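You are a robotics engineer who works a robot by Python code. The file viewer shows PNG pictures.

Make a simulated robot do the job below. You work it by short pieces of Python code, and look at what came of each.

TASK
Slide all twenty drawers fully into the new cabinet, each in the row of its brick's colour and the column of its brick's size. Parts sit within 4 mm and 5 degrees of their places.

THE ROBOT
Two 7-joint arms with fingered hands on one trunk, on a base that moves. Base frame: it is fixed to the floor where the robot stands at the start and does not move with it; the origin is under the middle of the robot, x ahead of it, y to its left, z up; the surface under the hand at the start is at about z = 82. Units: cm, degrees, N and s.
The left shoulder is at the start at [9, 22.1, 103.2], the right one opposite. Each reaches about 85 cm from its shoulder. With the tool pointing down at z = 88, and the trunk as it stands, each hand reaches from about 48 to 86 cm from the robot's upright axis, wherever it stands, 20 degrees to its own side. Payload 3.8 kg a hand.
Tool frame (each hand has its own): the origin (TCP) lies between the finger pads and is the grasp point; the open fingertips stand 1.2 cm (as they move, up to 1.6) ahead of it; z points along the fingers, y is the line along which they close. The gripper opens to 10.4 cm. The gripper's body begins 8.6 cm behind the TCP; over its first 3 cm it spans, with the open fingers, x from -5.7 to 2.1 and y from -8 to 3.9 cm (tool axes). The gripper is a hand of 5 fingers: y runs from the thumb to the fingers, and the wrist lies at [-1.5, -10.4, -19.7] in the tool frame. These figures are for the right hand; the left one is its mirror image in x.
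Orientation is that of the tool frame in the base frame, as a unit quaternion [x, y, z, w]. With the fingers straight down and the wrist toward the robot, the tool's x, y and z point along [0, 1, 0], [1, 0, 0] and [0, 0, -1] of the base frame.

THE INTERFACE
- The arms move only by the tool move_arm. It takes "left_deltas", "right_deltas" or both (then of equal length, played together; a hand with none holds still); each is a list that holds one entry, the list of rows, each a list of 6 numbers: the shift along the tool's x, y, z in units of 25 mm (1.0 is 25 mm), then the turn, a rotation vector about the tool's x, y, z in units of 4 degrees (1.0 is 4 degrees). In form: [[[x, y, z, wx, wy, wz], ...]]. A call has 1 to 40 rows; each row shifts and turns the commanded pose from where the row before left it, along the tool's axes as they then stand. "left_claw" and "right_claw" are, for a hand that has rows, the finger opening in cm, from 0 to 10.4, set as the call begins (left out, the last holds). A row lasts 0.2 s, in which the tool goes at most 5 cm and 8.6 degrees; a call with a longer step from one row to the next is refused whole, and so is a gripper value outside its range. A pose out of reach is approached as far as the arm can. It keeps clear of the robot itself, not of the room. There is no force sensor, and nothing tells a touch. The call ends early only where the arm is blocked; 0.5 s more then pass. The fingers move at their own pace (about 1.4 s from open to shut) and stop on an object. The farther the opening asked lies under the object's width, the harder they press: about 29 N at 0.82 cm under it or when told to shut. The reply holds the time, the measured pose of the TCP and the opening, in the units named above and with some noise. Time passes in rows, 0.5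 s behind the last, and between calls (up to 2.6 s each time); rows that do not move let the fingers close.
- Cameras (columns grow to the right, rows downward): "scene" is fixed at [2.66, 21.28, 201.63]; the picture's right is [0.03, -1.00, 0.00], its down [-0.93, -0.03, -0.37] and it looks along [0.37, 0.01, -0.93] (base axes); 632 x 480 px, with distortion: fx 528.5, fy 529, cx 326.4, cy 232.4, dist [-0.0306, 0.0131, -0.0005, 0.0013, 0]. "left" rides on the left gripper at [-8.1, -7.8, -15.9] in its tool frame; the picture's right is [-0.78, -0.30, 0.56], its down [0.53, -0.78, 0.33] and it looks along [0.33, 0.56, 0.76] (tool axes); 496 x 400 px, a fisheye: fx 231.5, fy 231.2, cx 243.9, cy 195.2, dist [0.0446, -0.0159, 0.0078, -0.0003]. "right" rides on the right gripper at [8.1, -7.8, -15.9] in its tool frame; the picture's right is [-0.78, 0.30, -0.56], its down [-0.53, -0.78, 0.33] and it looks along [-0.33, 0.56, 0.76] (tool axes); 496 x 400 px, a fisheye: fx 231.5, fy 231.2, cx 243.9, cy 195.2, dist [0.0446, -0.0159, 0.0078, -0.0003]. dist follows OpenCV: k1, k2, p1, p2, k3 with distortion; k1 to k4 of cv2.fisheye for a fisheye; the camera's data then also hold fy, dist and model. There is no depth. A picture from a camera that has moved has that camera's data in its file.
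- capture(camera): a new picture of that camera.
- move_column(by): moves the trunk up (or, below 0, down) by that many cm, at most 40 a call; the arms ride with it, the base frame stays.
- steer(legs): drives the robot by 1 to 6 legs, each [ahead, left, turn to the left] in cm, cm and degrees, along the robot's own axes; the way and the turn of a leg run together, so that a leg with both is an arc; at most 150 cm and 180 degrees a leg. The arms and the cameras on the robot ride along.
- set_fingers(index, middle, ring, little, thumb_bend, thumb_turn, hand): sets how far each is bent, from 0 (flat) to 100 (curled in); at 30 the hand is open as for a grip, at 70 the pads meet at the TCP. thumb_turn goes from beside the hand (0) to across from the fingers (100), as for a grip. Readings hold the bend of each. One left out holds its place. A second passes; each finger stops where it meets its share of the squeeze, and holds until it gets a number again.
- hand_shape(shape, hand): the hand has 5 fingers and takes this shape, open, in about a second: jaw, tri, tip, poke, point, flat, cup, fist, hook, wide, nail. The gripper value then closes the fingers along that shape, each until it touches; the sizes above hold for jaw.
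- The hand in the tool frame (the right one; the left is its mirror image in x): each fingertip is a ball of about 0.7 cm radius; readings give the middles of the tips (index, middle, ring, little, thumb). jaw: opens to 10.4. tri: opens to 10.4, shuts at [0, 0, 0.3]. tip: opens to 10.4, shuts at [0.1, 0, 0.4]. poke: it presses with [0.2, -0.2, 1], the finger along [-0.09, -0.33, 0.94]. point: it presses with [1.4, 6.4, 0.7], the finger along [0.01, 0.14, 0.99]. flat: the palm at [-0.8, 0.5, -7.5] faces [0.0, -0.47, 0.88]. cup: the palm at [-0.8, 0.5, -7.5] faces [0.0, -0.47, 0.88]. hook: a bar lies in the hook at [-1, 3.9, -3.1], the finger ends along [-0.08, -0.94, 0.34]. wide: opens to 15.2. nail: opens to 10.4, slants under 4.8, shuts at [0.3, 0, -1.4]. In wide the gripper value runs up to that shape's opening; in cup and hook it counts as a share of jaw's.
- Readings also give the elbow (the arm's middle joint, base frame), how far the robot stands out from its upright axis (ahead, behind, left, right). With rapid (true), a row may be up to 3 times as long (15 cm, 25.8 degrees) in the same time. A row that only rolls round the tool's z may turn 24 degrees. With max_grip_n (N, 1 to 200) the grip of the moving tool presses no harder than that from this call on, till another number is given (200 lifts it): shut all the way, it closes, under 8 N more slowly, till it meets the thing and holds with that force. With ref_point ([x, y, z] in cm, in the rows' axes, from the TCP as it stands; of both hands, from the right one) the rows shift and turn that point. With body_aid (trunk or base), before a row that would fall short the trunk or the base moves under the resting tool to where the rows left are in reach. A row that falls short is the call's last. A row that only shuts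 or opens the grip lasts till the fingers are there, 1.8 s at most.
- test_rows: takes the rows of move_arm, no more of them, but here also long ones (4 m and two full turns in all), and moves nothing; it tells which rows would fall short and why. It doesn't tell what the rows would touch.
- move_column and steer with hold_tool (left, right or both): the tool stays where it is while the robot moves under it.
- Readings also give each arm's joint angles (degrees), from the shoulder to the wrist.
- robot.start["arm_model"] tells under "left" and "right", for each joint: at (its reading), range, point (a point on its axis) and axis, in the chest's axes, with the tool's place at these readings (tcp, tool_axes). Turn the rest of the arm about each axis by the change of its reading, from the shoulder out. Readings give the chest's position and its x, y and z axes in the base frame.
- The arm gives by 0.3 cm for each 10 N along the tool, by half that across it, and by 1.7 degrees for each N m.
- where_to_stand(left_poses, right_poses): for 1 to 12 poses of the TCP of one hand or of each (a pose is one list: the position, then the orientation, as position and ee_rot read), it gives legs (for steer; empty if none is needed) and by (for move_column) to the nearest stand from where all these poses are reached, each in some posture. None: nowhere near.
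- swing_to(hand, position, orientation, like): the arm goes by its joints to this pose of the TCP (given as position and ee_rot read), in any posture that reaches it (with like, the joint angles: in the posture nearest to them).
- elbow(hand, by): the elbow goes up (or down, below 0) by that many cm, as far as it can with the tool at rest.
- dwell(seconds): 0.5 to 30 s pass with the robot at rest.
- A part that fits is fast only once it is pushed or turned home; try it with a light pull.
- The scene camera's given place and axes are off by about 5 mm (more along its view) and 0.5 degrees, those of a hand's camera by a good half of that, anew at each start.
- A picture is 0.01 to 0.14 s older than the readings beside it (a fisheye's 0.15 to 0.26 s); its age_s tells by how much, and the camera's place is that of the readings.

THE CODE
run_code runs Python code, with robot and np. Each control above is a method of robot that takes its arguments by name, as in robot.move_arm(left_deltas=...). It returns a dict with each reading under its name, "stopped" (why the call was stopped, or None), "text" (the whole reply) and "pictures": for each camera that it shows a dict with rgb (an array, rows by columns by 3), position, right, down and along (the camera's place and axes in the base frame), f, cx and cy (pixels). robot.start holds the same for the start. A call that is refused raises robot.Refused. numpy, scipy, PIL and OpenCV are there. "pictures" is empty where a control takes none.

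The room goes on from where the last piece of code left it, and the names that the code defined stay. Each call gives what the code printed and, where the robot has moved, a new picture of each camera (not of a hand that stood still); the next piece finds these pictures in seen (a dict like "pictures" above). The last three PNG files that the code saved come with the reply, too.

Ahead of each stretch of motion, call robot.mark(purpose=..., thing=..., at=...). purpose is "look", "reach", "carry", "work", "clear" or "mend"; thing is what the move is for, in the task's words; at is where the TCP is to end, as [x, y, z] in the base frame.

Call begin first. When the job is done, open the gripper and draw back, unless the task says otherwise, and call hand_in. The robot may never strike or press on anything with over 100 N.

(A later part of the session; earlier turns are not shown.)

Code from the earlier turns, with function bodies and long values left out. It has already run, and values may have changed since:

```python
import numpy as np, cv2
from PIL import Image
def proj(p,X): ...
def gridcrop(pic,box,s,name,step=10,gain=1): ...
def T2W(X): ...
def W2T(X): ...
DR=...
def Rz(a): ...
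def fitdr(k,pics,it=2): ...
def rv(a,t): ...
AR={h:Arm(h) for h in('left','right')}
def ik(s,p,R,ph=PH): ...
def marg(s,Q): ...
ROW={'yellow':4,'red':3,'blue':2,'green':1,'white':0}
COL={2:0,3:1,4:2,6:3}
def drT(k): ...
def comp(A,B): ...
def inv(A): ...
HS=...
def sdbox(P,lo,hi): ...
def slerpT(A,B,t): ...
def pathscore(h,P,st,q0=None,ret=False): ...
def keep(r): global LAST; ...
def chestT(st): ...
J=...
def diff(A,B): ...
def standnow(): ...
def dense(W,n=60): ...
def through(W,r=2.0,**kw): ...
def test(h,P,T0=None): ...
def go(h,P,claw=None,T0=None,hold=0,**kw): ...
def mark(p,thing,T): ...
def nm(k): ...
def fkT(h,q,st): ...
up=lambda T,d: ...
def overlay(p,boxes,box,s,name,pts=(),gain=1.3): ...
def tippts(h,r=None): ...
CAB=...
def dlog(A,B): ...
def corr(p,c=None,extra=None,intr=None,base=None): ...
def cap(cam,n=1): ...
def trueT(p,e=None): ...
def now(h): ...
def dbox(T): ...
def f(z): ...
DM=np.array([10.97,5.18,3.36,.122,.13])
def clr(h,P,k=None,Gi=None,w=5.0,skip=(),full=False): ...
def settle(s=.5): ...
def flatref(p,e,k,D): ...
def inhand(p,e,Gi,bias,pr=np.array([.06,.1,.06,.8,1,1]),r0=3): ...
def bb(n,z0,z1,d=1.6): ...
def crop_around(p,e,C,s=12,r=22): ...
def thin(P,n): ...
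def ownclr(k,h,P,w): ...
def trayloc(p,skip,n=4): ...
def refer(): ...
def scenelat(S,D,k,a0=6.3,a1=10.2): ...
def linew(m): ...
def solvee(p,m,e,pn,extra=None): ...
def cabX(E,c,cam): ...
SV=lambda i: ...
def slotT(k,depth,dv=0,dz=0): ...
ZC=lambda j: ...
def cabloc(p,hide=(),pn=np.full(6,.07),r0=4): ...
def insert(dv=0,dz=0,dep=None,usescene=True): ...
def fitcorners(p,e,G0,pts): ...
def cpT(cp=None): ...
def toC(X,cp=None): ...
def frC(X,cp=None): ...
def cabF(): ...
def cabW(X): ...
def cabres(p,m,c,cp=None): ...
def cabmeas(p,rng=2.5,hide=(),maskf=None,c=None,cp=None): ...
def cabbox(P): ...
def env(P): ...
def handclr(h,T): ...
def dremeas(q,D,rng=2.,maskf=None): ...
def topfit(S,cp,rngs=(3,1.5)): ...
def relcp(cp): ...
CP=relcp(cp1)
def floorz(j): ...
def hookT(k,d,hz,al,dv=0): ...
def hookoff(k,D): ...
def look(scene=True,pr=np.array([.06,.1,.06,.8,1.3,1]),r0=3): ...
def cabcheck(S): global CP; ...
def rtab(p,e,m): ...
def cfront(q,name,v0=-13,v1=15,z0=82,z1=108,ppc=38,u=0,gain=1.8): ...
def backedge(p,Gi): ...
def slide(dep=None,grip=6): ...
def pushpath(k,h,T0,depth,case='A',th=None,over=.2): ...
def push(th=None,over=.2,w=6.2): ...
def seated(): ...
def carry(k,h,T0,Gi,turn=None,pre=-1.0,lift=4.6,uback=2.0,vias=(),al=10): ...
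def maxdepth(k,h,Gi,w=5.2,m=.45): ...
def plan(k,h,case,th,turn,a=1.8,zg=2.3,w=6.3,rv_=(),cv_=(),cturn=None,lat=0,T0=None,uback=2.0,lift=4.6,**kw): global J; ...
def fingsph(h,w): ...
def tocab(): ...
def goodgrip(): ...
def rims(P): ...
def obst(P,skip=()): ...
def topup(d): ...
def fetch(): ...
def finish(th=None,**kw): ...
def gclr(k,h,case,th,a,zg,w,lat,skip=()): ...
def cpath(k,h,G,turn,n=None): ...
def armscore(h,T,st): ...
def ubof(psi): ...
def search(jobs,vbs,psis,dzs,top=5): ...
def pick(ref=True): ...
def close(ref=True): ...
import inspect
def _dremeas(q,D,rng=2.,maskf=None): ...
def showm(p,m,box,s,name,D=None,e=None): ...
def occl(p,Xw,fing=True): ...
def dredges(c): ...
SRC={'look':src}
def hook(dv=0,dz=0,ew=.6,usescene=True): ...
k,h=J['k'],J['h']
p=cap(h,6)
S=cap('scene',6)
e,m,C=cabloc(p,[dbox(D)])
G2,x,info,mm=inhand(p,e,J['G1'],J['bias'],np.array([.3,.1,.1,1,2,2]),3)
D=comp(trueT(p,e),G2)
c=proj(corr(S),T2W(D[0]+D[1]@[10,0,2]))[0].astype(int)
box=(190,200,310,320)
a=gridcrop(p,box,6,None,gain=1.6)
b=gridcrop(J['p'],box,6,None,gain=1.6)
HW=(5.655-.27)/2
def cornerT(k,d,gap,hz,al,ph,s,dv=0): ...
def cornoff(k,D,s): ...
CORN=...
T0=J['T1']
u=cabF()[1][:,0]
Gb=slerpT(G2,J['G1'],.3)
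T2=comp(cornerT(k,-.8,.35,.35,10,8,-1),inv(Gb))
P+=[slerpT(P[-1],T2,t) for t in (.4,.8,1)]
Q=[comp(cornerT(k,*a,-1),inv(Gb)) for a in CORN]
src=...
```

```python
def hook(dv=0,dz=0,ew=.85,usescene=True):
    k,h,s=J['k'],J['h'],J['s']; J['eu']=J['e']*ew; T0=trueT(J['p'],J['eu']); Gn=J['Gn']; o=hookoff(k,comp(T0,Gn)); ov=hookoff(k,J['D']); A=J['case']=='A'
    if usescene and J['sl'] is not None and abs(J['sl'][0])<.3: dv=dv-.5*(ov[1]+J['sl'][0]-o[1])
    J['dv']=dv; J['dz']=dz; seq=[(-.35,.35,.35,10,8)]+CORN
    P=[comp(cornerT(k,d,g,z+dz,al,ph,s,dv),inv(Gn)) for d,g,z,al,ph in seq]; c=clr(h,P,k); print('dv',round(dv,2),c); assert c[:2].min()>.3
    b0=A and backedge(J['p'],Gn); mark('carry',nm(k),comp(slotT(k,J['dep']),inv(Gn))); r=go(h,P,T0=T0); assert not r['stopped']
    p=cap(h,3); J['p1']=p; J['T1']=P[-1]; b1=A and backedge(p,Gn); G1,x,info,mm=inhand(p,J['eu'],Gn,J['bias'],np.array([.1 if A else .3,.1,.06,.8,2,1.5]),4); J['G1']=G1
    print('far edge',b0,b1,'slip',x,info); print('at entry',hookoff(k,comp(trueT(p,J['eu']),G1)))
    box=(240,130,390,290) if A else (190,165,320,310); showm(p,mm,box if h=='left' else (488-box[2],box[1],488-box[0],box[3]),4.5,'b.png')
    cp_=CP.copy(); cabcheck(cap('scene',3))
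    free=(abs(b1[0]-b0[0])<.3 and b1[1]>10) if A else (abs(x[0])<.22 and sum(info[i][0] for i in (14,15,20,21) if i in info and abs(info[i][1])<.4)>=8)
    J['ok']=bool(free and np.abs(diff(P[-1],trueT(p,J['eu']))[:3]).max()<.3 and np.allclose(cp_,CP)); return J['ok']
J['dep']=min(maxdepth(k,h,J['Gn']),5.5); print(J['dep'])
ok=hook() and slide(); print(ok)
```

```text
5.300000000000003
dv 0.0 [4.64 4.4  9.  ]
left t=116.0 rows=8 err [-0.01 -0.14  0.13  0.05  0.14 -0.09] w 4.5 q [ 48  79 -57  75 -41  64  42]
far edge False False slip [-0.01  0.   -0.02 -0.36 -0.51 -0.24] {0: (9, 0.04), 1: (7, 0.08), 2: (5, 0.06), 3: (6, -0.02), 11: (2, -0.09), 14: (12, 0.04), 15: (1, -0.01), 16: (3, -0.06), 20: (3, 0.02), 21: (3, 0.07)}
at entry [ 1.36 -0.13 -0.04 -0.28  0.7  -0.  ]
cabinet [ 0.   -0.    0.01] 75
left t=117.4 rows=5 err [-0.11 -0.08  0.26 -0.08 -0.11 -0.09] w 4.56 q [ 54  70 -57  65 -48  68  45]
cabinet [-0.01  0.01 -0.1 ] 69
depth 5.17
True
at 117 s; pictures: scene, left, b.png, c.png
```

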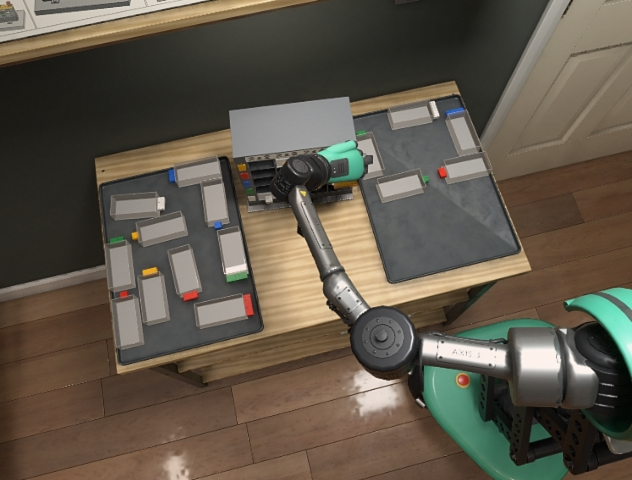

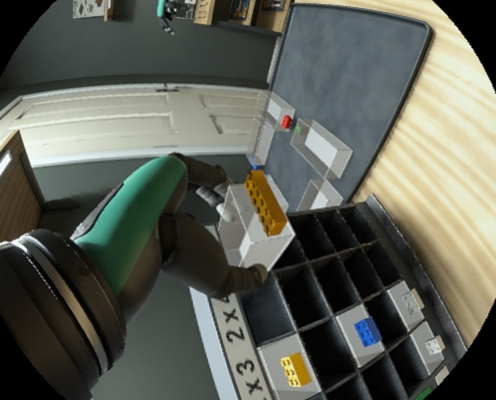

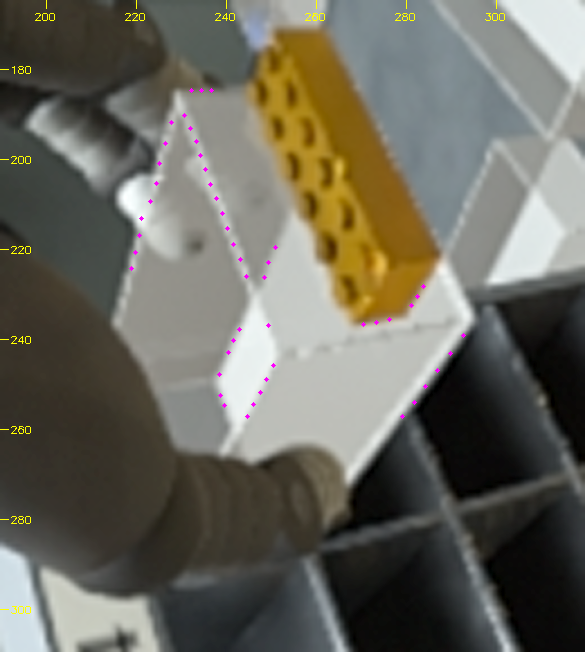

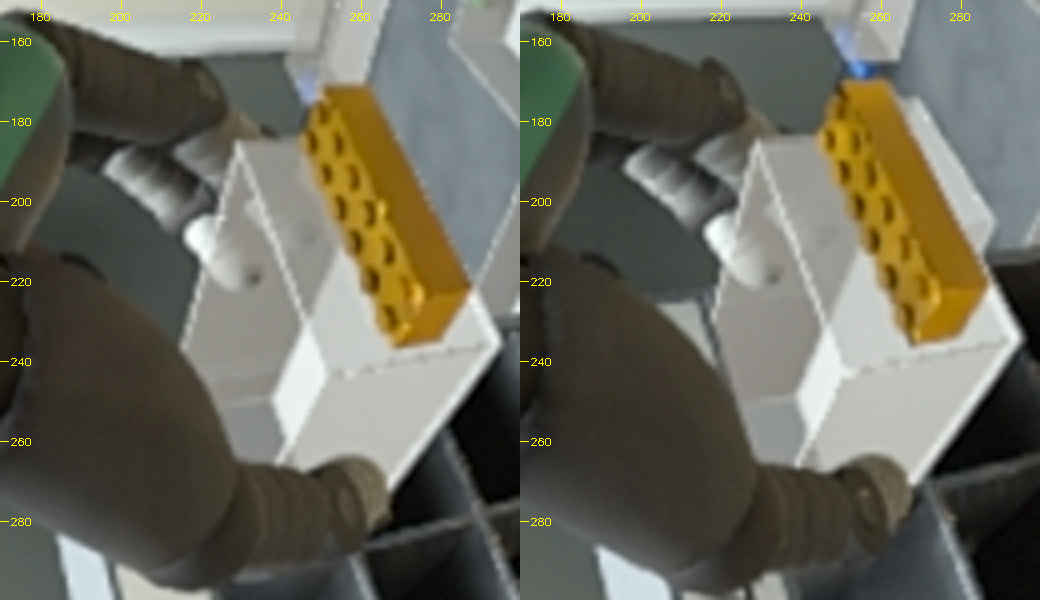

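```python
print(tippts(h)); print(HS.round(1))
print([(j['range']) for j in robot.start['arm_model']['left']['joints']] if 'joints' in robot.start['arm_model']['left'] else robot.start['arm_model']['left'])
```

```text
[[-0.76  3.01  0.4 ]
 [ 0.95  2.88  0.43]
 [ 2.48 -0.34 -6.5 ]
 [ 3.68 -0.66 -7.04]
 [ 0.01 -3.42  0.25]]
[[  8.4  -8.4 -16.7   2.4]
 [  5.   -9.  -17.5   1.5]
 [ -1.5 -10.4 -19.7   6. ]
 [ -1.5  -7.1 -15.3   4.3]
 [ -1.5  -3.5 -11.5   4. ]
 [ -0.3   0.   -8.5   2.7]
 [ -3.3   0.   -8.5   2.6]
 [  0.   -4.5  -7.    2.2]
 [ -4.    1.5  -4.5   1.4]
 [ -2.5   1.8  -3.8   1.2]
 [  0.    4.   -5.    2. ]]
{'at': [39.71, 107.77, 24.17, 104.93, 109.26, -94.65, 21.55], 'range': [[-66.0, 170.0], [-23.0, 147.0], [-147.0, 147.0], [2.0, 144.0], [-164.0, 164.0], [-115.0, 115.0], [-172.0, 172.0]], 'point': [[3.96, 15.2, 0.02], [3.96, 22.1, 0.02], [2.25, 30.44, 2.08], [-0.4, 49.54, 9.49], [4.51, 48.32, 19.15], [15.38, 40.15, 36.83], [19.79, 40.15, 33.55]], 'axis': [[0.0, -1.0, -0.0001], [0.7691, 0.0, 0.6392], [0.1951, -0.9523, -0.2348], [0.8702, 0.2785, -0.4065], [-0.4874, 0.3662, -0.7927], [-0.2191, -0.9301, -0.2949], [-0.8029, 0.0002, 0.5961]], 'slides': [False, False, False, False, False, False, False], 'tcp': [30.97, 38.65, 20.86], 'tool_axes': [[0.0002, 1.0, 0.0], [0.9593, -0.0002, 0.2825], [0.2825, 0.0, -0.9593]]}
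at 117 s; pictures: none, as the robot has not moved
```

```python
push(over=.27)
```

```text
[1.48 1.32 9.  ] 0.47 every row is in reach
left t=121.9 rows=12 err [-0.4  -0.1   0.24 -0.12  0.01 -0.42] w 6.26 q [ 55  67 -55  54 -48  75  39]
cabinet [ 0.   -0.    0.01] 75
tip vs front [-2.47 -0.05  1.74] [-0.75  3.82  0.5   0.85  3.8   0.43]
at 122 s; pictures: scene, left, d.png
```

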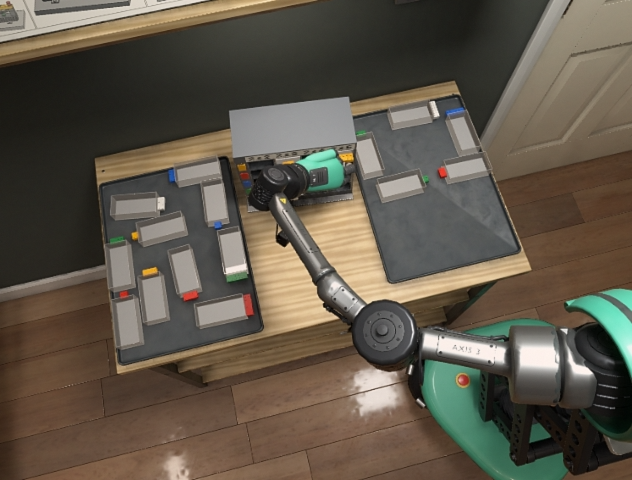

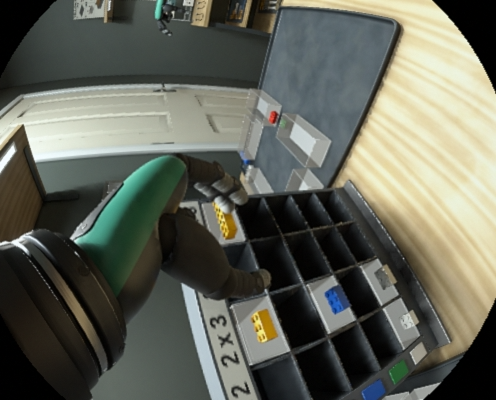

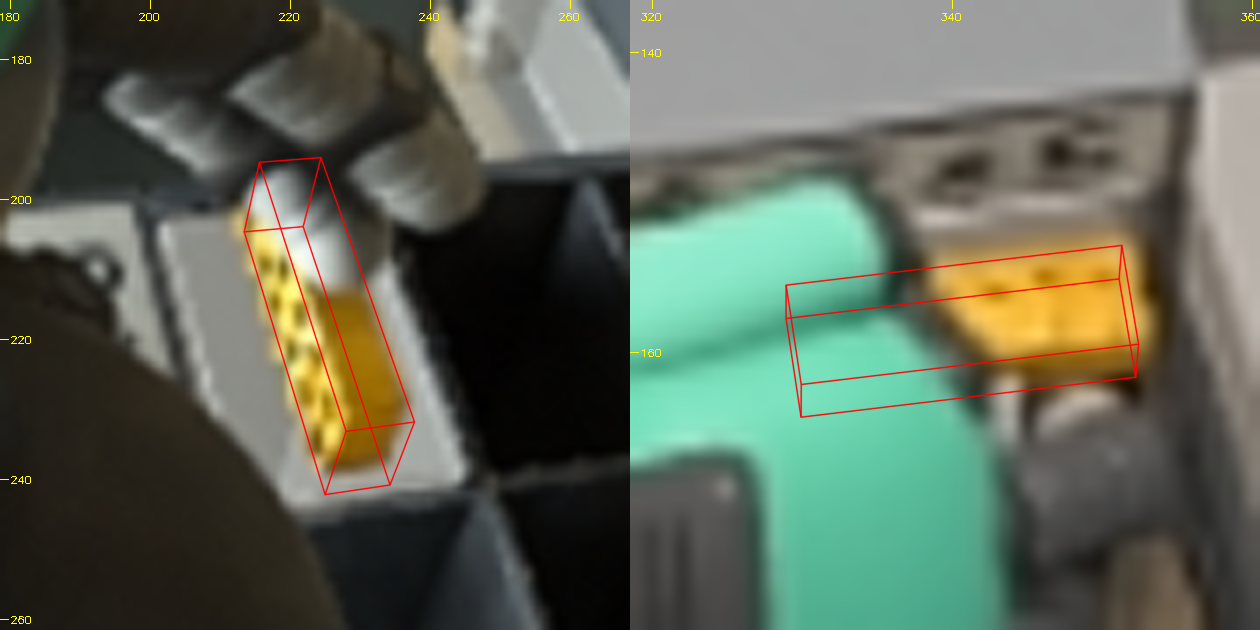

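```python
p=cap(h,6); e,m,C=cabloc(p); print(e,len(m['E']),np.std(cabres(corr(p,extra=e),m,CAB)))
T=trueT(p,e); D=hookT(k,DM[0],0,0); print('tip',(T[0]+T[1]@p['tips'][1]-D[0])@D[1])
def faceov(p,e,ks,s=12,name='a.png',r=32):
    q=corr(p,extra=e); ims=[]
    for k_ in ks:
        D=hookT(k_,DM[0],0,0); c=proj(q,T2W(D[0]+D[1]@[-.5,0,1.7]))[0].astype(int); box=(c[0]-r,c[1]-r,c[0]+r,c[1]+r); im=gridcrop(p,box,s,None,gain=1.5)
        for a,col in ((0,(255,0,0)),(-.3,(0,255,255))):
            for B in (np.array([[a,-2.59,0],[a,2.59,0],[a,2.59,3.36],[a,-2.59,3.36],[a,-2.59,0]]),bb(DR[k_][4],1.2,2.16)[[0,3,7,4,0]]+[a,0,0]):
                cv2.polylines(im,[np.round(((proj(q,T2W(B@D[1].T+D[0]))-box[:2]+.5)*s-.5)*16).astype(np.int32)],False,col,1,cv2.LINE_AA,4)
        ims.append(im)
    Image.fromarray(np.hstack(ims)).save(name)
faceov(p,e,['R6','R2'],9,r=42)
```

```text
[ 0.08 -0.08 -0.01  0.18  0.2   0.02] 139 0.4201560289422322
tip [-2.33  0.08  1.74]
at 122 s; pictures: a.png
```

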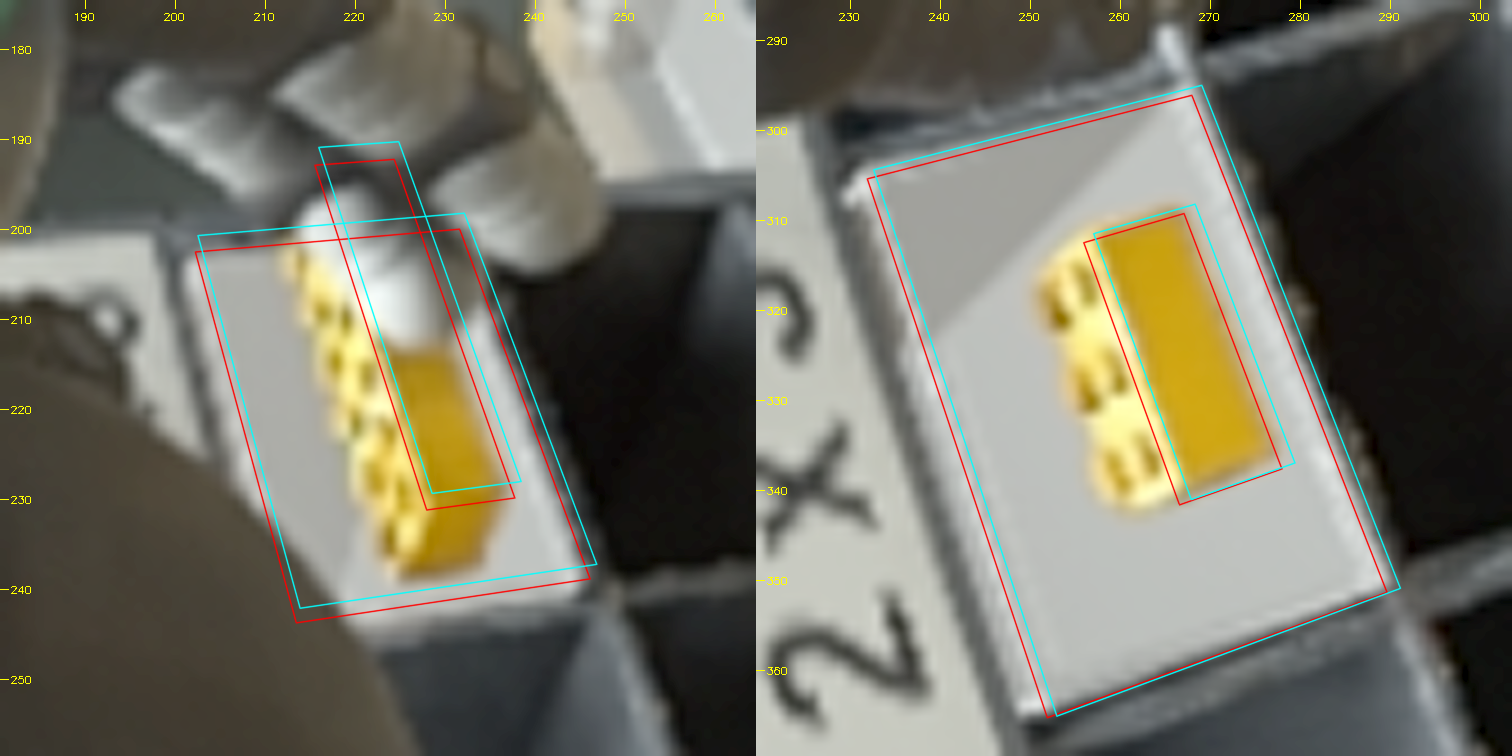

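```python
LEAD=-1
src=inspect.getsource(carry).replace("hookT(k,pre,.35,al)","cornerT(k,pre,.35,.35,al,8,LEAD)").replace("pre=-1.0","pre=-.8"); exec(src); SRC['carry']=src
src=inspect.getsource(plan).replace("lift=4.6,**kw):\n    global J","lift=4.6,s=None,**kw):\n    global J,LEAD\n    LEAD=s or (-1 if (DR[k][2] if cturn is None else cturn)>yawof(cabF()[1]) else 1)").replace("J=dict(k=k,","J=dict(s=LEAD,k=k,"); exec(src); SRC['plan']=src
def seated():
    k,h=J['k'],J['h']; p=cap(h,5); S=cap('scene',5); cabcheck(S); J['p3']=p; D=hookT(k,DM[0],0,0); B=bb(DR[k][4],1.2,2.16)@D[1].T+D[0]
    try: e,m,C=cabloc(p); e=e if len(m['E'])>40 else J['eu']
    except Exception: e=J['eu']
    T=trueT(p,e); print('tip vs front',(T[0]+T[1]@p['tips'][0 if J['case']=='A' else 1]-D[0])@D[1],'with the earlier fix',((lambda T:(T[0]+T[1]@p['tips'][0 if J['case']=='A' else 1]-D[0])@D[1])(trueT(p,J['eu']))))
    faceov(p,e,[k],7,'d.png',45); a=np.array(Image.open('d.png')); Image.fromarray(np.hstack([a,crop_around(S,None,B,15,21)])).save('d.png')
print(standnow()); S=cap('scene',5)
for k_ in ('R8','R7','R5','R3','R4'): print(k_,DR[k_])
plan('R8','left','A',25,90,a=1.8,zg=2.4,back=(-3,0,.3))
```

```text
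(np.float64(-54.08834833524559), np.float64(-52.15271737593345), np.float64(-0.28660587027047946), 24.4)
R8 [np.float64(0.7166574911916566), np.float64(-41.29929951674152), np.float64(-90.47772917286792), 'red', 3]
R7 [np.float64(10.494826563526068), np.float64(-43.755111682660704), np.float64(179.8716284643049), 'blue', 6]
R5 [np.float64(19.11187986135117), np.float64(-32.42137230709298), np.float64(88.4700763004049), 'white', 6]
R3 [np.float64(-0.11581005307386408), np.float64(-23.83456930635882), np.float64(91.46533918195202), 'green', 2]
R4 [np.float64(9.792209275172757), np.float64(-18.263876755063798), np.float64(180.5233855851174), 'green', 3]
R8 red 2x3 drawer rows 21 16 depth 6.0 | reach clr [1.08 1.11 9.  ] own 0.48 carry clr [ 1.8   1.48 -0.98] end [1.63 1.11 9.  ] push [1.76 0.82 9.  ]
left hand would fall short: row 22, 23, 24, 25, 26, 27, 28, 29, 30, 31, 32, 33, 34, 35, 36, 37 (row 22: joint 5, 7 at its end (1 is at the shoulder); short by 3.3 cm and 7.0 degrees; another posture of the arm reaches the last pose; with body_aid the robot looks for a place from which the rows are in reach)
at 122 s; pictures: scene
```

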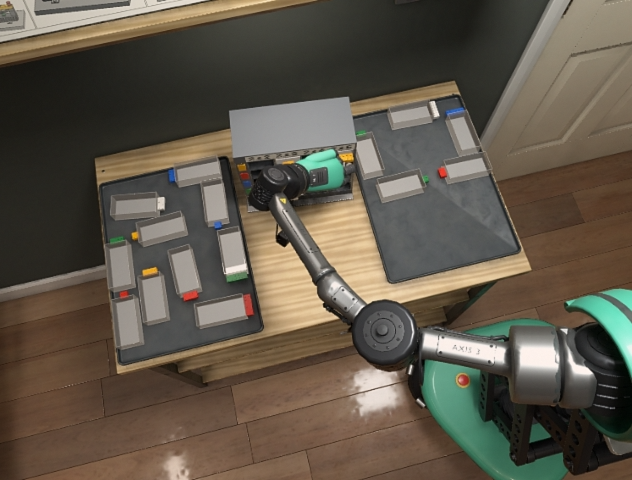

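```python
def armscore(h,T,st,both=True):
    C=chestT(st); p,R=comp(inv(C),T); o=ik(AR[h],p,R)
    if o is None: return None
    Q,E,W=o; m=marg(AR[h],Q); m[...,3]=np.minimum(m[...,3],(Q[...,3]-22)*1.3); m=m.min(-1)
    if BR: m=np.where(Q[...,5]*BR>-5,m,-20)
    Ew=E@C[1].T+C[0]; Ww=C[1]@W+C[0]; cl=env(Ew)-7
    for t in (.3,.5,.7): cl=np.minimum(cl,env(Ew*(1-t)+Ww*t)-3.5)
    for t,r_ in ((0,6.5),(.5,3),(1,6)):
        Pc=E*(1-t)+W*t; cl=np.minimum(cl,sdbox(Pc,[-12,-13,-30],[12,13,12])-r_); cl=np.minimum(cl,sdbox(Pc,[-12,-11,12],[15,11,45])-r_)
    return np.minimum(m,cl[None]*8),Q,Ew
BR=0; st=standnow(); q0=np.array(LAST['left_joint angles']); print(q0)
sc,qs=pathscore('left',[now('left')]+J['P'],st,q0,True); print('reach',sc); print(qs[::2].round(0))
for BR in (-1,1):
    sc,qs=pathscore('left',J['C'],st,None,True); print(BR,sc); print(qs[::3].round(0) if qs is not None else None)
BR=0
sc,qs=pathscore('left',dense([now('left')]+J['P']+J['C'],2),st,q0,True); print('all',sc); print(qs[::4].round(0))
```

```text
[ 54.9  67.4 -55.1  53.6 -48.5  75.3  39.1]
reach -2.69879011973928
[[  56.   69.  -58.   56.  -47.   74.   40.]
 [  38.   75.  -41.   70.  -50.   69.   47.]
 [  27.   72.  -27.   81.  -66.   62.   74.]
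 [  22.   62.  -17.   87.  -87.   63.  100.]
 [  23.   51.  -13.   90. -104.   69.  121.]
 [  22.   36.   -5.   90. -122.   77.  136.]
 [  22.   20.    3.   90. -138.   83.  146.]
 [  22.    9.    7.   90. -148.   82.  156.]
 [  20.   -2.   11.   90. -158.   78.  165.]
 [  17.   -8.   11.   89. -162.   70.  175.]
 [  16.   -8.   12.   84. -160.   64.  172.]]
-1 34.89140115787634
[[ 31.  40. -47.  84.  47. -39.  39.]
 [ 10.  26.  -8.  98.  33. -58.  31.]
 [  1.  17.  13. 106.  25. -64.  33.]
 [ -2.  17.  25. 109.  21. -65.  43.]
 [ -1.  19.  34. 107.  15. -66.  54.]
 [  2.  22.  34. 101.  11. -65.  60.]]
1 11.423042743473182
[[  52.   47.  -79.   84. -130.   27. -122.]
 [  37.   58.  -57.   98. -137.   37. -113.]
 [   5.   62.  -20.  106. -145.   43. -104.]
 [ -17.   61.    6.  109. -150.   46.  -92.]
 [ -37.   69.   23.  107. -152.   46.  -71.]
 [ -36.   76.   21.  101. -152.   46.  -61.]]
all -49.981247096969
[[  81.   12.   97.   56.  -43. -113. -177.]
 [ 121.   31.  150.   70. -115.  -77.  174.]
 [ 125.   23.  151.   81. -109.  -65. -177.]
 [ 123.   13.  150.   87.  -99.  -59. -166.]
 [  99.  -18.  119.   90.  -61.  -82. -144.]
 [  93.  -25.  114.   90.  -55.  -80. -125.]
 [  47.  -26.   56.   90.  -13.  -95.  -79.]
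 [  40.  -27.   47.   90.   -7.  -90.  -58.]
 [  31.  -26.   38.   90.   -1.  -83.  -38.]
 [  20.   27.  -23.   89.   40.  -54.   26.]
 [  20.   25.  -24.   84.   40.  -49.   23.]
 [  20.   26.  -24.   84.   40.  -49.   24.]
 [  16.   29.  -18.   94.   37.  -55.   31.]
 [   6.   31.   -7.  102.   33.  -57.   39.]
 [  -1.   32.    4.  106.   30.  -58.   47.]
 [  -7.   31.   14.  109.   27.  -59.   54.]
 [  -9.   31.   22.  109.   24.  -60.   61.]
 [ -10.   32.   28.  107.   20.  -62.   68.]
 [  -8.   34.   29.  103.   17.  -62.   73.]]
at 122 s; pictures: none, as the robot has not moved
```

```python
S=cap('scene',8)
for k_ in ('R5','R7'):
    d,r_=fitdr(k_,[corr(S)],3); print(k_,np.array(DR[k_][:3]).round(2),np.array(d[:3]).round(2),r_)
for th,zg,a in ((22,2.8,2.5),(28,2.8,3.),(34,2.8,3.3)):
    plan('R5','left','B',th,90,a=a,zg=zg,back=(-3,0,.3),rv_=[(-6,-20,106)],cv_=[(-8,-24,96)],cturn=90)
    sc,qs=pathscore('left',dense([now('left')]+J['P']+J['C'],1),st,q0,True); print('score',sc)
plan('R3','left','B',38,90,a=3.5,zg=2.25,back=(-4,0,.3),rv_=[(-8,-18,102)],cv_=[(-10,-18,92)],cturn=90)
sc,qs=pathscore('left',dense([now('left')]+J['P']+J['C'],1),st,q0,True); print('score',sc); print(qs[::4].round(0))
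```

```text
R5 [ 19.11 -32.42  88.47] [ 19.09 -32.39  88.67] 1.34801464345098
R7 [ 10.49 -43.76 179.87] [ 10.48 -43.76 180.21] 1.713233442526322
R5 white 2x6 drawer rows 19 16 depth 4.5 | reach clr [4.05 0.11 9.  ] own 0.48 carry clr [5.26 2.65 0.77] end [4.05 0.11 9.  ] push [-0.33  1.43  9.  ]
left hand would fall short: row 12, 13, 14, 15, 16, 17, 18, 19, 20, 21, 22, 23, 37 (row 12: joint 5, 7 at its end (1 is at the shoulder); short by 2.4 cm and 5.0 degrees; the last pose is in reach with the trunk moved by -15.0 cm; with body_aid the robot looks for a place from which the rows are in reach)
score -99
R5 white 2x6 drawer rows 19 16 depth 4.6 | reach clr [3.83 0.06 9.  ] own 0.48 carry clr [5.27 2.69 0.77] end [3.83 0.06 9.  ] push [0.27 1.43 9.  ]
left hand would fall short: row 11, 12, 13, 14, 15, 16, 17, 18, 19, 20, 21, 22, 23, 24, 37 (row 11: joint 5, 7 at its end (1 is at the shoulder); short by 0.9 cm and 2.0 degrees; the last pose is in reach with the trunk moved by -15.0 cm; with body_aid the robot looks for a place from which the rows are in reach)
score -99
R5 white 2x6 drawer rows 18 16 depth 4.9 | reach clr [3.56 0.02 9.  ] own 0.48 carry clr [5.01 2.7  0.77] end [3.56 0.02 9.  ] push [0.89 1.45 9.  ]
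left hand would fall short: row 11, 12, 13, 14, 15, 16, 17, 18, 19, 20, 21, 22, 23, 24, 25 (row 11: joint 5, 7 at its end (1 is at the shoulder); short by 1.3 cm and 3.0 degrees; another posture of the arm reaches the last pose; with body_aid the robot looks for a place from which the rows are in reach)
score -9
R3 green 2x2 drawer rows 19 16 depth 5.2 | reach clr [4.33 0.85 9.  ] own 0.48 carry clr [6.69 4.4  0.85] end [4.33 0.85 9.  ] push [1.38 1.53 9.  ]
left hand would fall short: row 13, 14, 15, 16, 17, 18, 19, 20, 21, 22, 31, 32, 33, 34, 35, 36, 37 (row 13: joint 1, 2 at its end (1 is at the shoulder); short by 1.8 cm and 6.0 degrees; no clear posture reaches the last pose from here; it does with the base 7.1 cm ahead and 7.1 to the left and the trunk moved by -15.0; with body_aid the robot looks for a place from which the rows are in reach)
score -99
Traceback (most recent call last):
  File "code97", line 9, in <module>
    sc,qs=pathscore('left',dense([now('left')]+J['P']+J['C'],1),st,q0,True); print('score',sc); print(qs[::4].round(0))
                                                                                                      ~~^^^^^
TypeError: 'NoneType' object is not subscriptable
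at 122 s; pictures: scene
```

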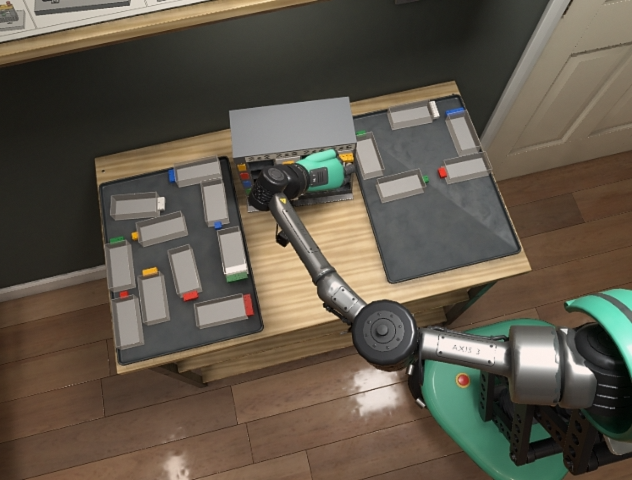

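```python
def nearq(h,T,st,qr,br=0):
    global BR
    BR=br; sc,Q,E=armscore(h,T,st); BR=0; Q=Q.reshape(-1,7); sc=sc.ravel(); c=np.linalg.norm(Q-qr,axis=1)+np.maximum(0,25-sc)*6; i=c.argmin(); return Q[i],sc[i]
def jreach(h,T0,back,Tg,above,st,br=-1,lift=0,qg=None,n=14):
    """back off, follow a joint-space line to above the grasp, go down"""
    q0=np.array(LAST[h+'_joint angles']); A=(T0[0]+np.array(back,float),T0[1]); B=up(Tg,above)
    qa,_=nearq(h,A,st,q0); qb,s_=nearq(h,B,st,qa if qg is None else qg,br); W=[T0]
    Fa,Fb=fkT(h,qa,st)[0],fkT(h,qb,st)[0]
    for t in np.linspace(0,1,n):
        F=fkT(h,qa+(qb-qa)*t,st)[0]; W.append((F[0]+(A[0]-Fa[0])*(1-t)+(B[0]-Fb[0])*t+[0,0,lift*np.sin(np.pi*t)],F[1]))
    W[1]=A; W[-1]=B; print('q',qa.round(0),qb.round(0),s_)
    return through(W+[Tg],r=1.6,vend=.2)
plan('R8','left','A',25,90,a=1.8,zg=2.4,back=(-3,0,.3),cv_=[(-9,-30,95),(-9,-12,97)])
h='left';k='R8'; P=jreach(h,now(h),(-3.5,0,.3),comp(drT(k),J['G']),5.5,st)
for T in P[::2]: print(T[0].round(1),T[1][:,2].round(2),clr(h,[T],k,w=6.3)[:2].round(1))
print(len(P),ownclr(k,h,P,6.3),clr(h,dense(P[1:],2),k,w=6.3)); print(test(h,P+thin(J['C'],40-len(P)-1)+[comp(slotT(k,6),J['G'])]))
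```

```text
R8 red 2x3 drawer rows 21 17 depth 6.0 | reach clr [1.08 1.11 9.  ] own 0.48 carry clr [4.47 3.35 0.84] end [1.63 1.11 9.  ] push [1.76 0.82 9.  ]
left hand would fall short: row 21, 22, 23, 24, 25, 26, 27, 28, 29, 30, 31, 32, 33, 34, 35, 36, 37, 38 (row 21: joint 5, 7 at its end (1 is at the shoulder); short by 1.2 cm and 2.0 degrees; another posture of the arm reaches the last pose; with body_aid the robot looks for a place from which the rows are in reach)
q [ 49.  78. -55.  67. -42.  71.  40.] [ 56.  51. -78.  91.  52. -32.  59.] 53.38478820870199
[ -2.3  -4.6 102.5] [ 0.62 -0.12 -0.78] [3.2 1.5]
[ -1.   -8.2 103.5] [ 0.68 -0.15 -0.72] [2.5 1. ]
[  3.1 -12.7 104.7] [ 0.73 -0.18 -0.66] [ 1.5 -2.2]
[  6.3 -16.3 105.3] [ 0.75 -0.2  -0.64] [-0.8 -1.6]
[  8.5 -19.2 104.9] [ 0.73 -0.2  -0.66] [0.5 1.9]
[  9.8 -22.1 103.4] [ 0.67 -0.22 -0.71] [1.2 5.3]
[  9.9 -25.1 100.9] [ 0.58 -0.25 -0.78] [2.9 8.9]
[  8.8 -28.4  97.7] [ 0.44 -0.3  -0.84] [6.  9.5]
[  6.3 -32.2  94.4] [ 0.27 -0.36 -0.89] [8.8 6.9]
[  2.4 -36.1  91.3] [ 0.07 -0.41 -0.91] [7.  6.4]
[  0.7 -37.6  87.1] [-0.   -0.42 -0.91] [3.3 2.2]
[  0.7 -37.6  84.7] [-0.   -0.42 -0.91] [1.6 1.1]
23 0.4799999999999993 [-1.4  -2.95  9.  ]
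every row is in reach
at 122 s; pictures: scene
```

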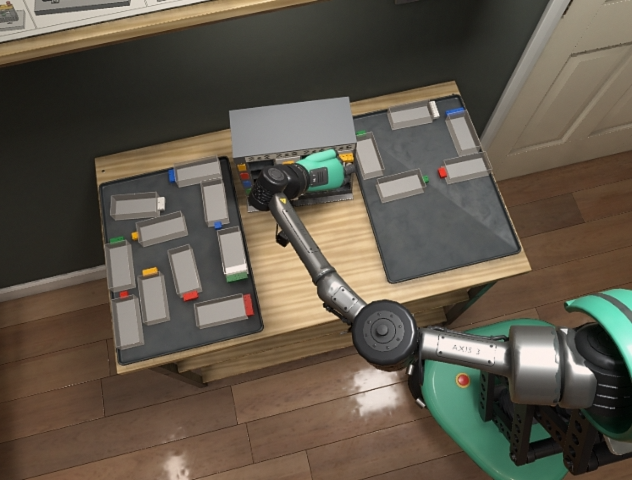

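```python
def jreach(h,T0,back,Tg,above,st,br=-1,vias=(),qg=None,n=14,tilt=1):
    """back off; turn as a joint-space line does while the TCP runs by the vias to above the grasp; go down"""
    q0=np.array(LAST[h+'_joint angles']); A=(T0[0]+np.array(back,float),T0[1]); B=up(Tg,above)
    qa,_=nearq(h,A,st,q0); qb,s_=nearq(h,B,st,qa if qg is None else qg,br); W=[T0]
    pts=np.array([A[0],*vias,B[0]]); l_=np.r_[0,np.cumsum(np.linalg.norm(np.diff(pts,axis=0),axis=1))]; l_/=l_[-1]
    for t in np.linspace(0,1,n):
        F=fkT(h,qa+(qb-qa)*t,st)[0]; W.append((np.array([np.interp(t,l_,pts[:,i]) for i in range(3)]),F[1]))
    W[1]=A; W[-1]=B
    return through(W+[Tg],r=1.6,vend=.2)
Tg=comp(drT(k),J['G'])
for vias in ([(-3,-20,102)],[(-2,-16,103),(1,-28,98)],[(-3,-14,104),(4,-26,100)]):
    for qg in (None,np.array([20,27,-23,84,40,-50,25])):
        P=jreach(h,now(h),(-3.5,0,.3),Tg,5.5,st,vias=vias,qg=qg)
        print(len(P),round(ownclr(k,h,P,6.3),2),clr(h,dense(P[1:],2),k,w=6.3),test(h,P+thin(J['C'],40-len(P)-1)+[comp(slotT(k,6),J['G'])])[:150])
```

```text
23 0.48 [1.63 1.11 9.  ] every row is in reach
25 0.48 [1.63 1.11 9.  ] every row is in reach
23 0.48 [1.63 1.11 9.  ] every row is in reach
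25 0.48 [1.63 1.11 9.  ] every row is in reach
23 0.48 [1.63 1.11 9.  ] every row is in reach
25 0.48 [1.63 1.11 9.  ] every row is in reach
at 122 s; pictures: scene
```

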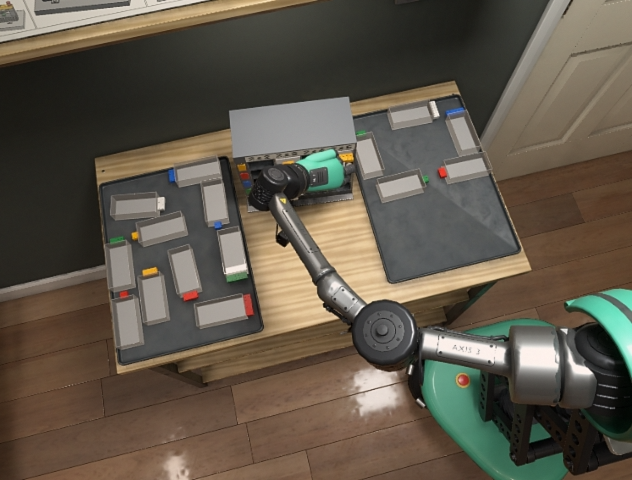

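```python
T0=now(h); T0=(T0[0]+[.2,0,0],T0[1]); J['T0']=T0; J['w']=7.0
J['P']=jreach(h,T0,(-3.5,0,.3),Tg,5.5,st,vias=[(-3,-20,102)]); c=clr(h,dense(J['P'][1:],2),k,w=7); print(c,ownclr(k,h,J['P'],7.)); assert c.min()>.7
def refer():
    k,h,G,p=J['k'],J['h'],J['G'],J['ref']; e,ms=trayloc(p,k); J['eref']=e; J['ms']=ms
    J['Gi'],J['bias']=flatref(p,e,k,drT(k)); T=trueT(p,e); D=comp(T,J['Gi']); print('e',e,[m['k'] for m in ms],'moved',dlog(drT(k),D),'vs plan',dlog(inv(G),J['Gi']),J['bias'],'tips y',((p['tips'][[0,1,4]]@T[1].T+T[0]-D[0])@D[1])[:,1])
    overlay(p,[dbox(comp(trueT(p),J['Gi']))],(170,130,420,340) if h=='left' else (70,130,320,340),3,'a.png')
fetch()
```

```text
[1.63 1.11 9.  ] 0.8299829728150441
left t=126.9 rows=23 err [ 0.47  0.04 -0.32  0.09 -0.2   0.23] w 6.98 q [ 18  17 -15  79  37 -50  14]
tips [ 2.67  4.65  1.99  1.1   4.65  1.35  1.94 -3.78  1.81]
width 4.93 [[-0.91, 2.9, 0.42], [0.88, 3.09, 0.41]] [0.01, -3.53, 0.26]
e [-0.02 -0.11  0.   -0.06 -0.2   0.2 ] ['R7', 'R5'] moved [ 0.    0.32 -0.    0.    0.   -2.32] vs plan [ 0.17 -0.38  0.4  -0.23 -0.08 -2.68] {0: -0.06, 1: 0.95, 7: 0.9, 8: 0.01, 10: 0.08, 11: 0.42, 12: 0.31, 13: 1.16} tips y [ 3.14  3.25 -3.33]
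[4.1  3.1  0.84] every row is in reach
left t=132.3 rows=17 err [-0.32 -0.14  0.12  0.28  0.1  -0.1 ] w 4.61 q [  1  21  34 101   9 -63  63]
cabinet [ 0. -0.  0.] 75
e [-0.11 -0.04 -0.12 -0.05 -0.04  0.13] n 197 rms 0.39 slip [ 0.03  0.08 -0.01 -0.13 -0.09 -0.86] {0: (13, 0.03), 1: (15, 0.03), 7: (12, -0.01), 8: (12, 0.04), 10: (11, 0.04), 11: (8, 0.08), 12: (2, -0.09), 13: (1, -0.08)}
corner: vision [-1.01  0.58  0.37  0.39 10.12 -9.03] kinem [-1.03  0.71  0.44  0.27 10.13 -8.88] scene [0.02, 0.12, 24.0]
at 133 s; pictures: scene, left, a.png
```

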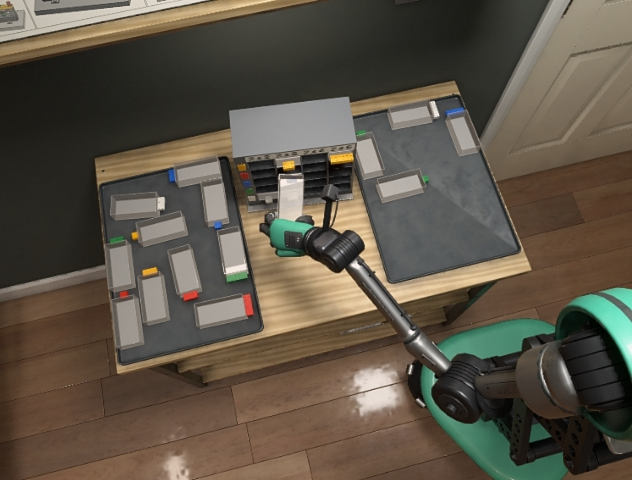

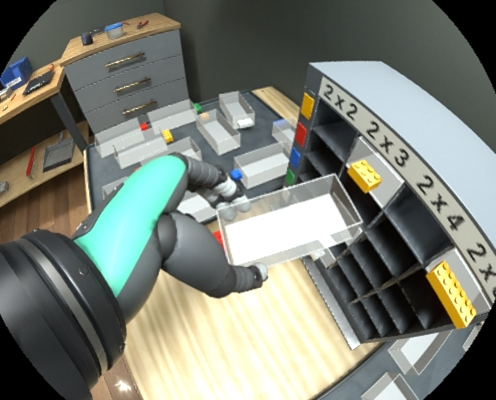

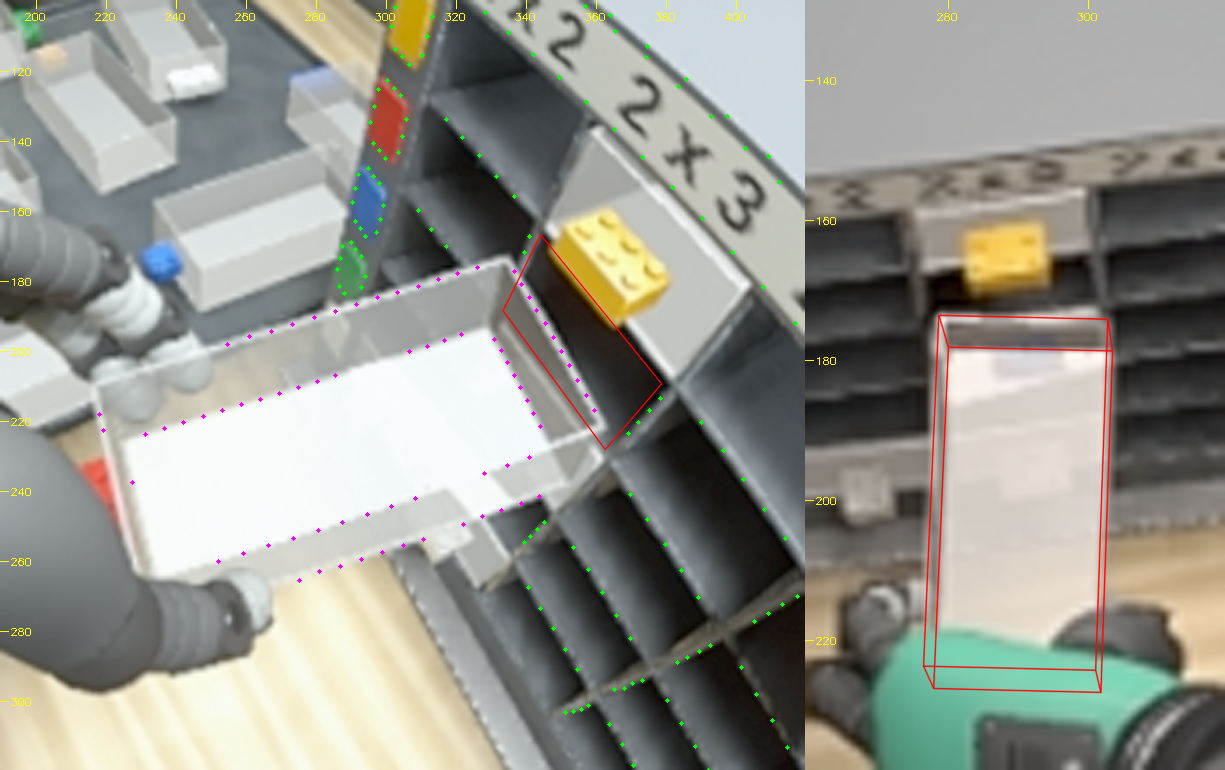

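```python
finish()
```

```text
dv -0.02 [7.36 6.11 9.  ]
left t=134.8 rows=8 err [ 0.07 -0.06  0.21 -0.18  0.21 -0.01] w 4.59 q [ 13  23  24  95  -7 -78  72]
far edge (0.05, 57.4) (-1.05, 42.5) slip [ 0.   -0.02  0.    0.3  -0.11 -0.61] {0: (12, -0.02), 1: (13, 0.02), 7: (12, 0.01), 8: (12, 0.05), 12: (2, -0.0)}
at entry [ 1.45 -0.02  0.14  0.18  0.32 -1.03]
cabinet [-0.    0.01 -0.05] 73
NOT ENTERED AS EXPECTED
at 135 s; pictures: scene, left, b.png
```

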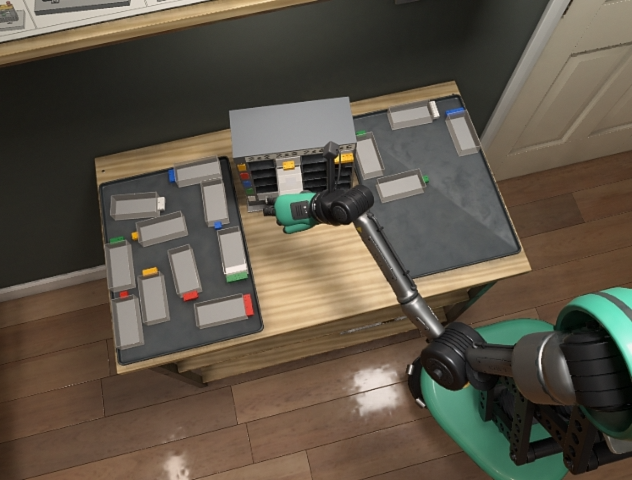

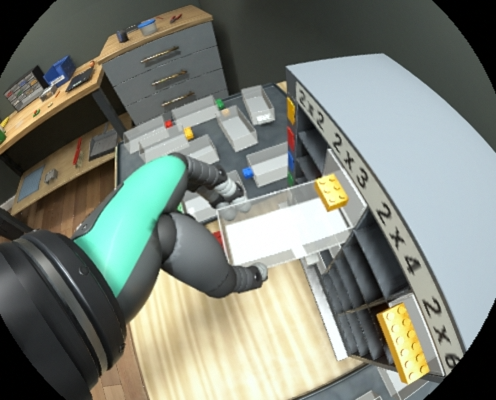

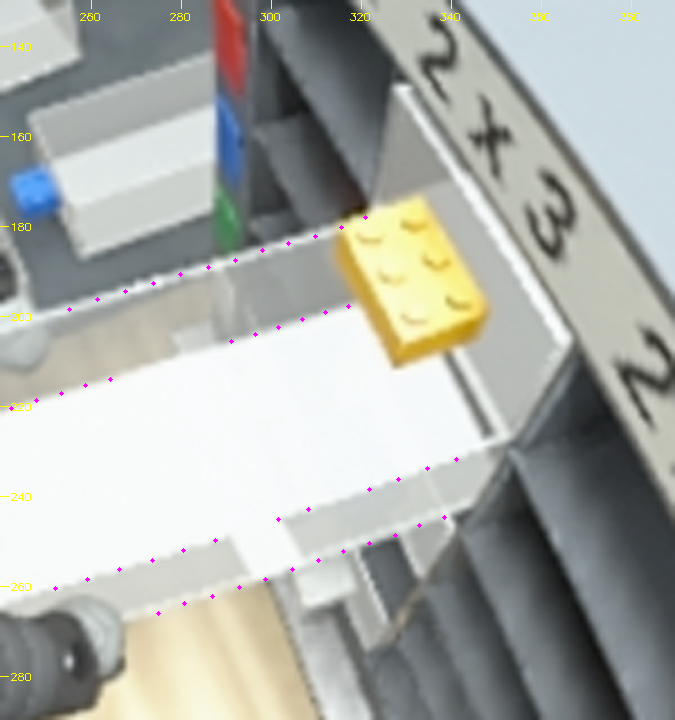

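```python
src=inspect.getsource(hook).replace("np.array([.1 if A else .3,","np.array([.3,").replace("free=(abs(b1[0]-b0[0])<.3 and b1[1]>10) if A else","free=((abs(b1[0]-b0[0])<.3 and b1[1]>10) or (abs(x[0])<.15 and sum(info[i][0] for i in (12,13) if i in info and abs(info[i][1])<.4)>=2)) if A else"); exec(src); SRC['hook']=src
J['ok']=True
if slide(): push(over=.22)
```

```text
left t=136.2 rows=5 err [ 0.09 -0.28  0.16 -0.29 -0.21  0.29] w 4.64 q [ 22  23  18  86 -11 -77  74]
cabinet [-0.    0.   -0.03] 73
depth 6.12
[1.8  1.29 9.  ] 0.35 every row is in reach
left t=140.1 rows=10 err [-0.11  0.19  0.06  0.02  0.13  0.14] w 6.33 q [ 20  19  16  90 -14 -79  77]
cabinet [-0.   -0.01  0.01] 64
tip vs front [-2.34  0.22  1.74] with the earlier fix [-2.23  0.31  1.68]
at 140 s; pictures: scene, left, c.png, d.png
```

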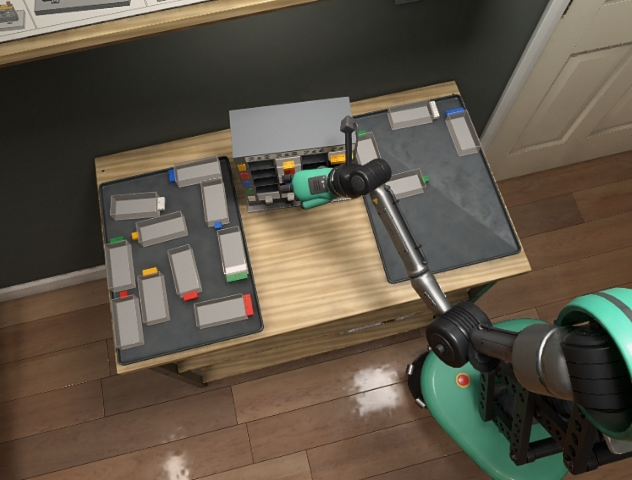

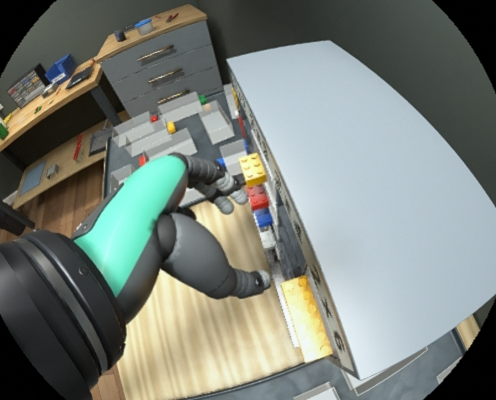

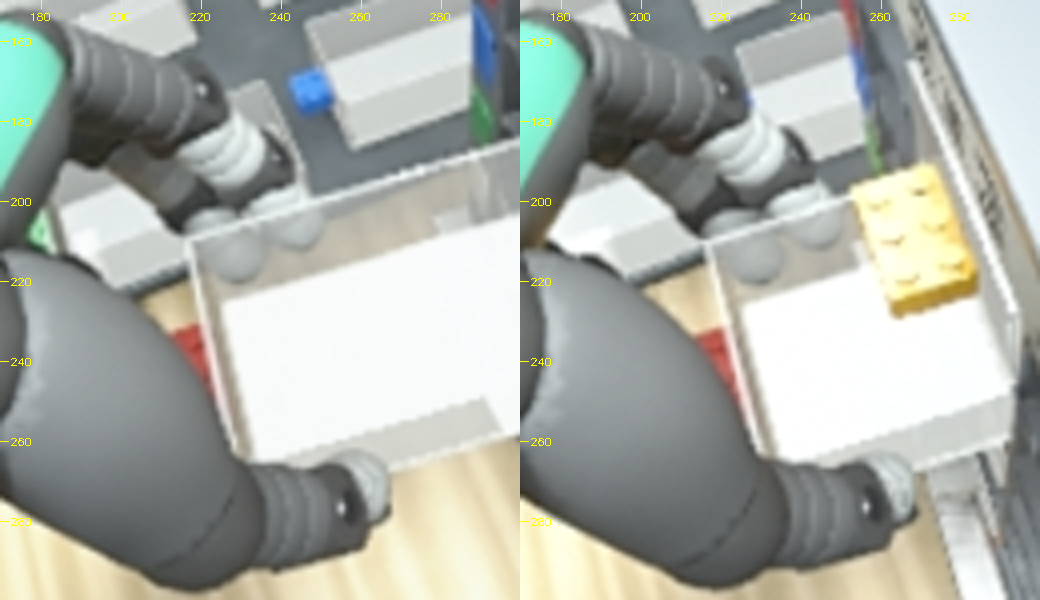

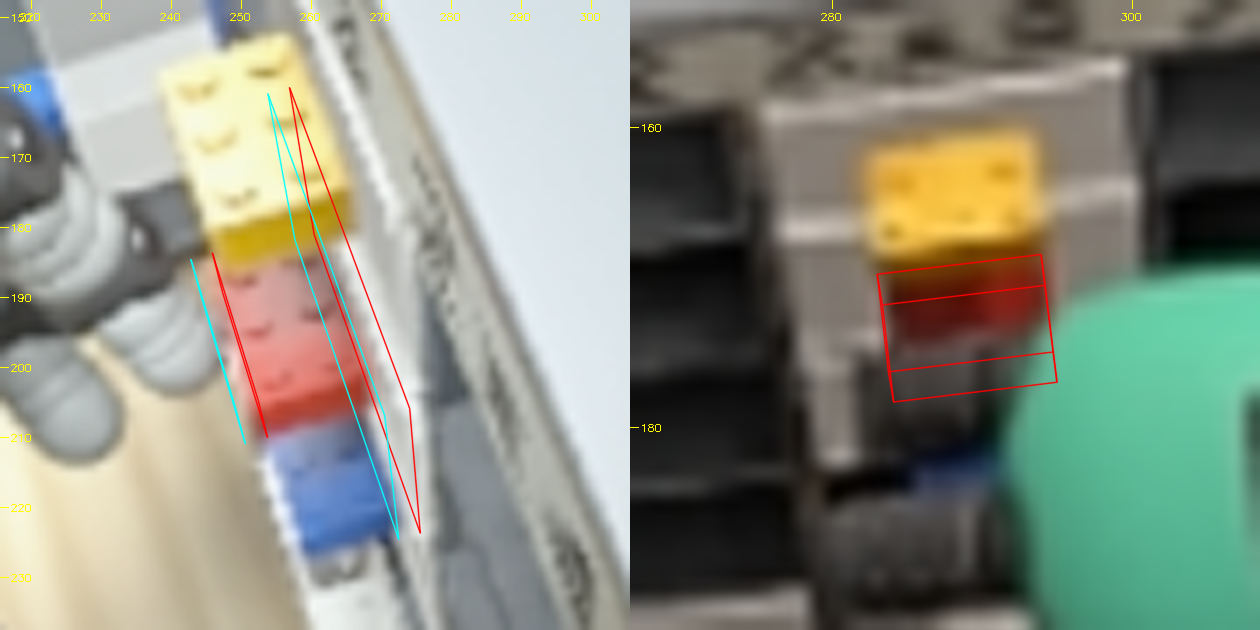

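```python
def brickov(p,e,ks,box,s,name='a.png'):
    q=corr(p,extra=e); im=gridcrop(p,box,s,None,gain=1.1)
    for k_ in ks:
        D=hookT(k_,DM[0],0,0); B=bb(DR[k_][4],1.2,2.16)
        for idx in ([4,5,6,7,4],[0,1,5,4,0],[3,2,6,7,3]):
            cv2.polylines(im,[np.round(((proj(q,T2W(B[idx]@D[1].T+D[0]))-box[:2]+.5)*s-.5)*16).astype(np.int32)],False,(255,0,255),1,cv2.LINE_AA,4)
    Image.fromarray(im).save(name)
p=J['p3']; e,m,C=cabloc(p); print(e,len(m['E']),J['eu'],toC(W2T(corr(p)['position'])))
brickov(p,e,['R2','R8','R9','R10'],(225,140,295,260),9)
brickov(p,e,['R6'],(270,265,350,375),8,'b.png')
```

```text
[-0.01  0.01 -0.   -0.12  0.    0.01] 49 [-0.1  -0.04 -0.1  -0.04 -0.04  0.11] [ -1.98  -9.11 116.45]
at 140 s; pictures: a.png, b.png
```

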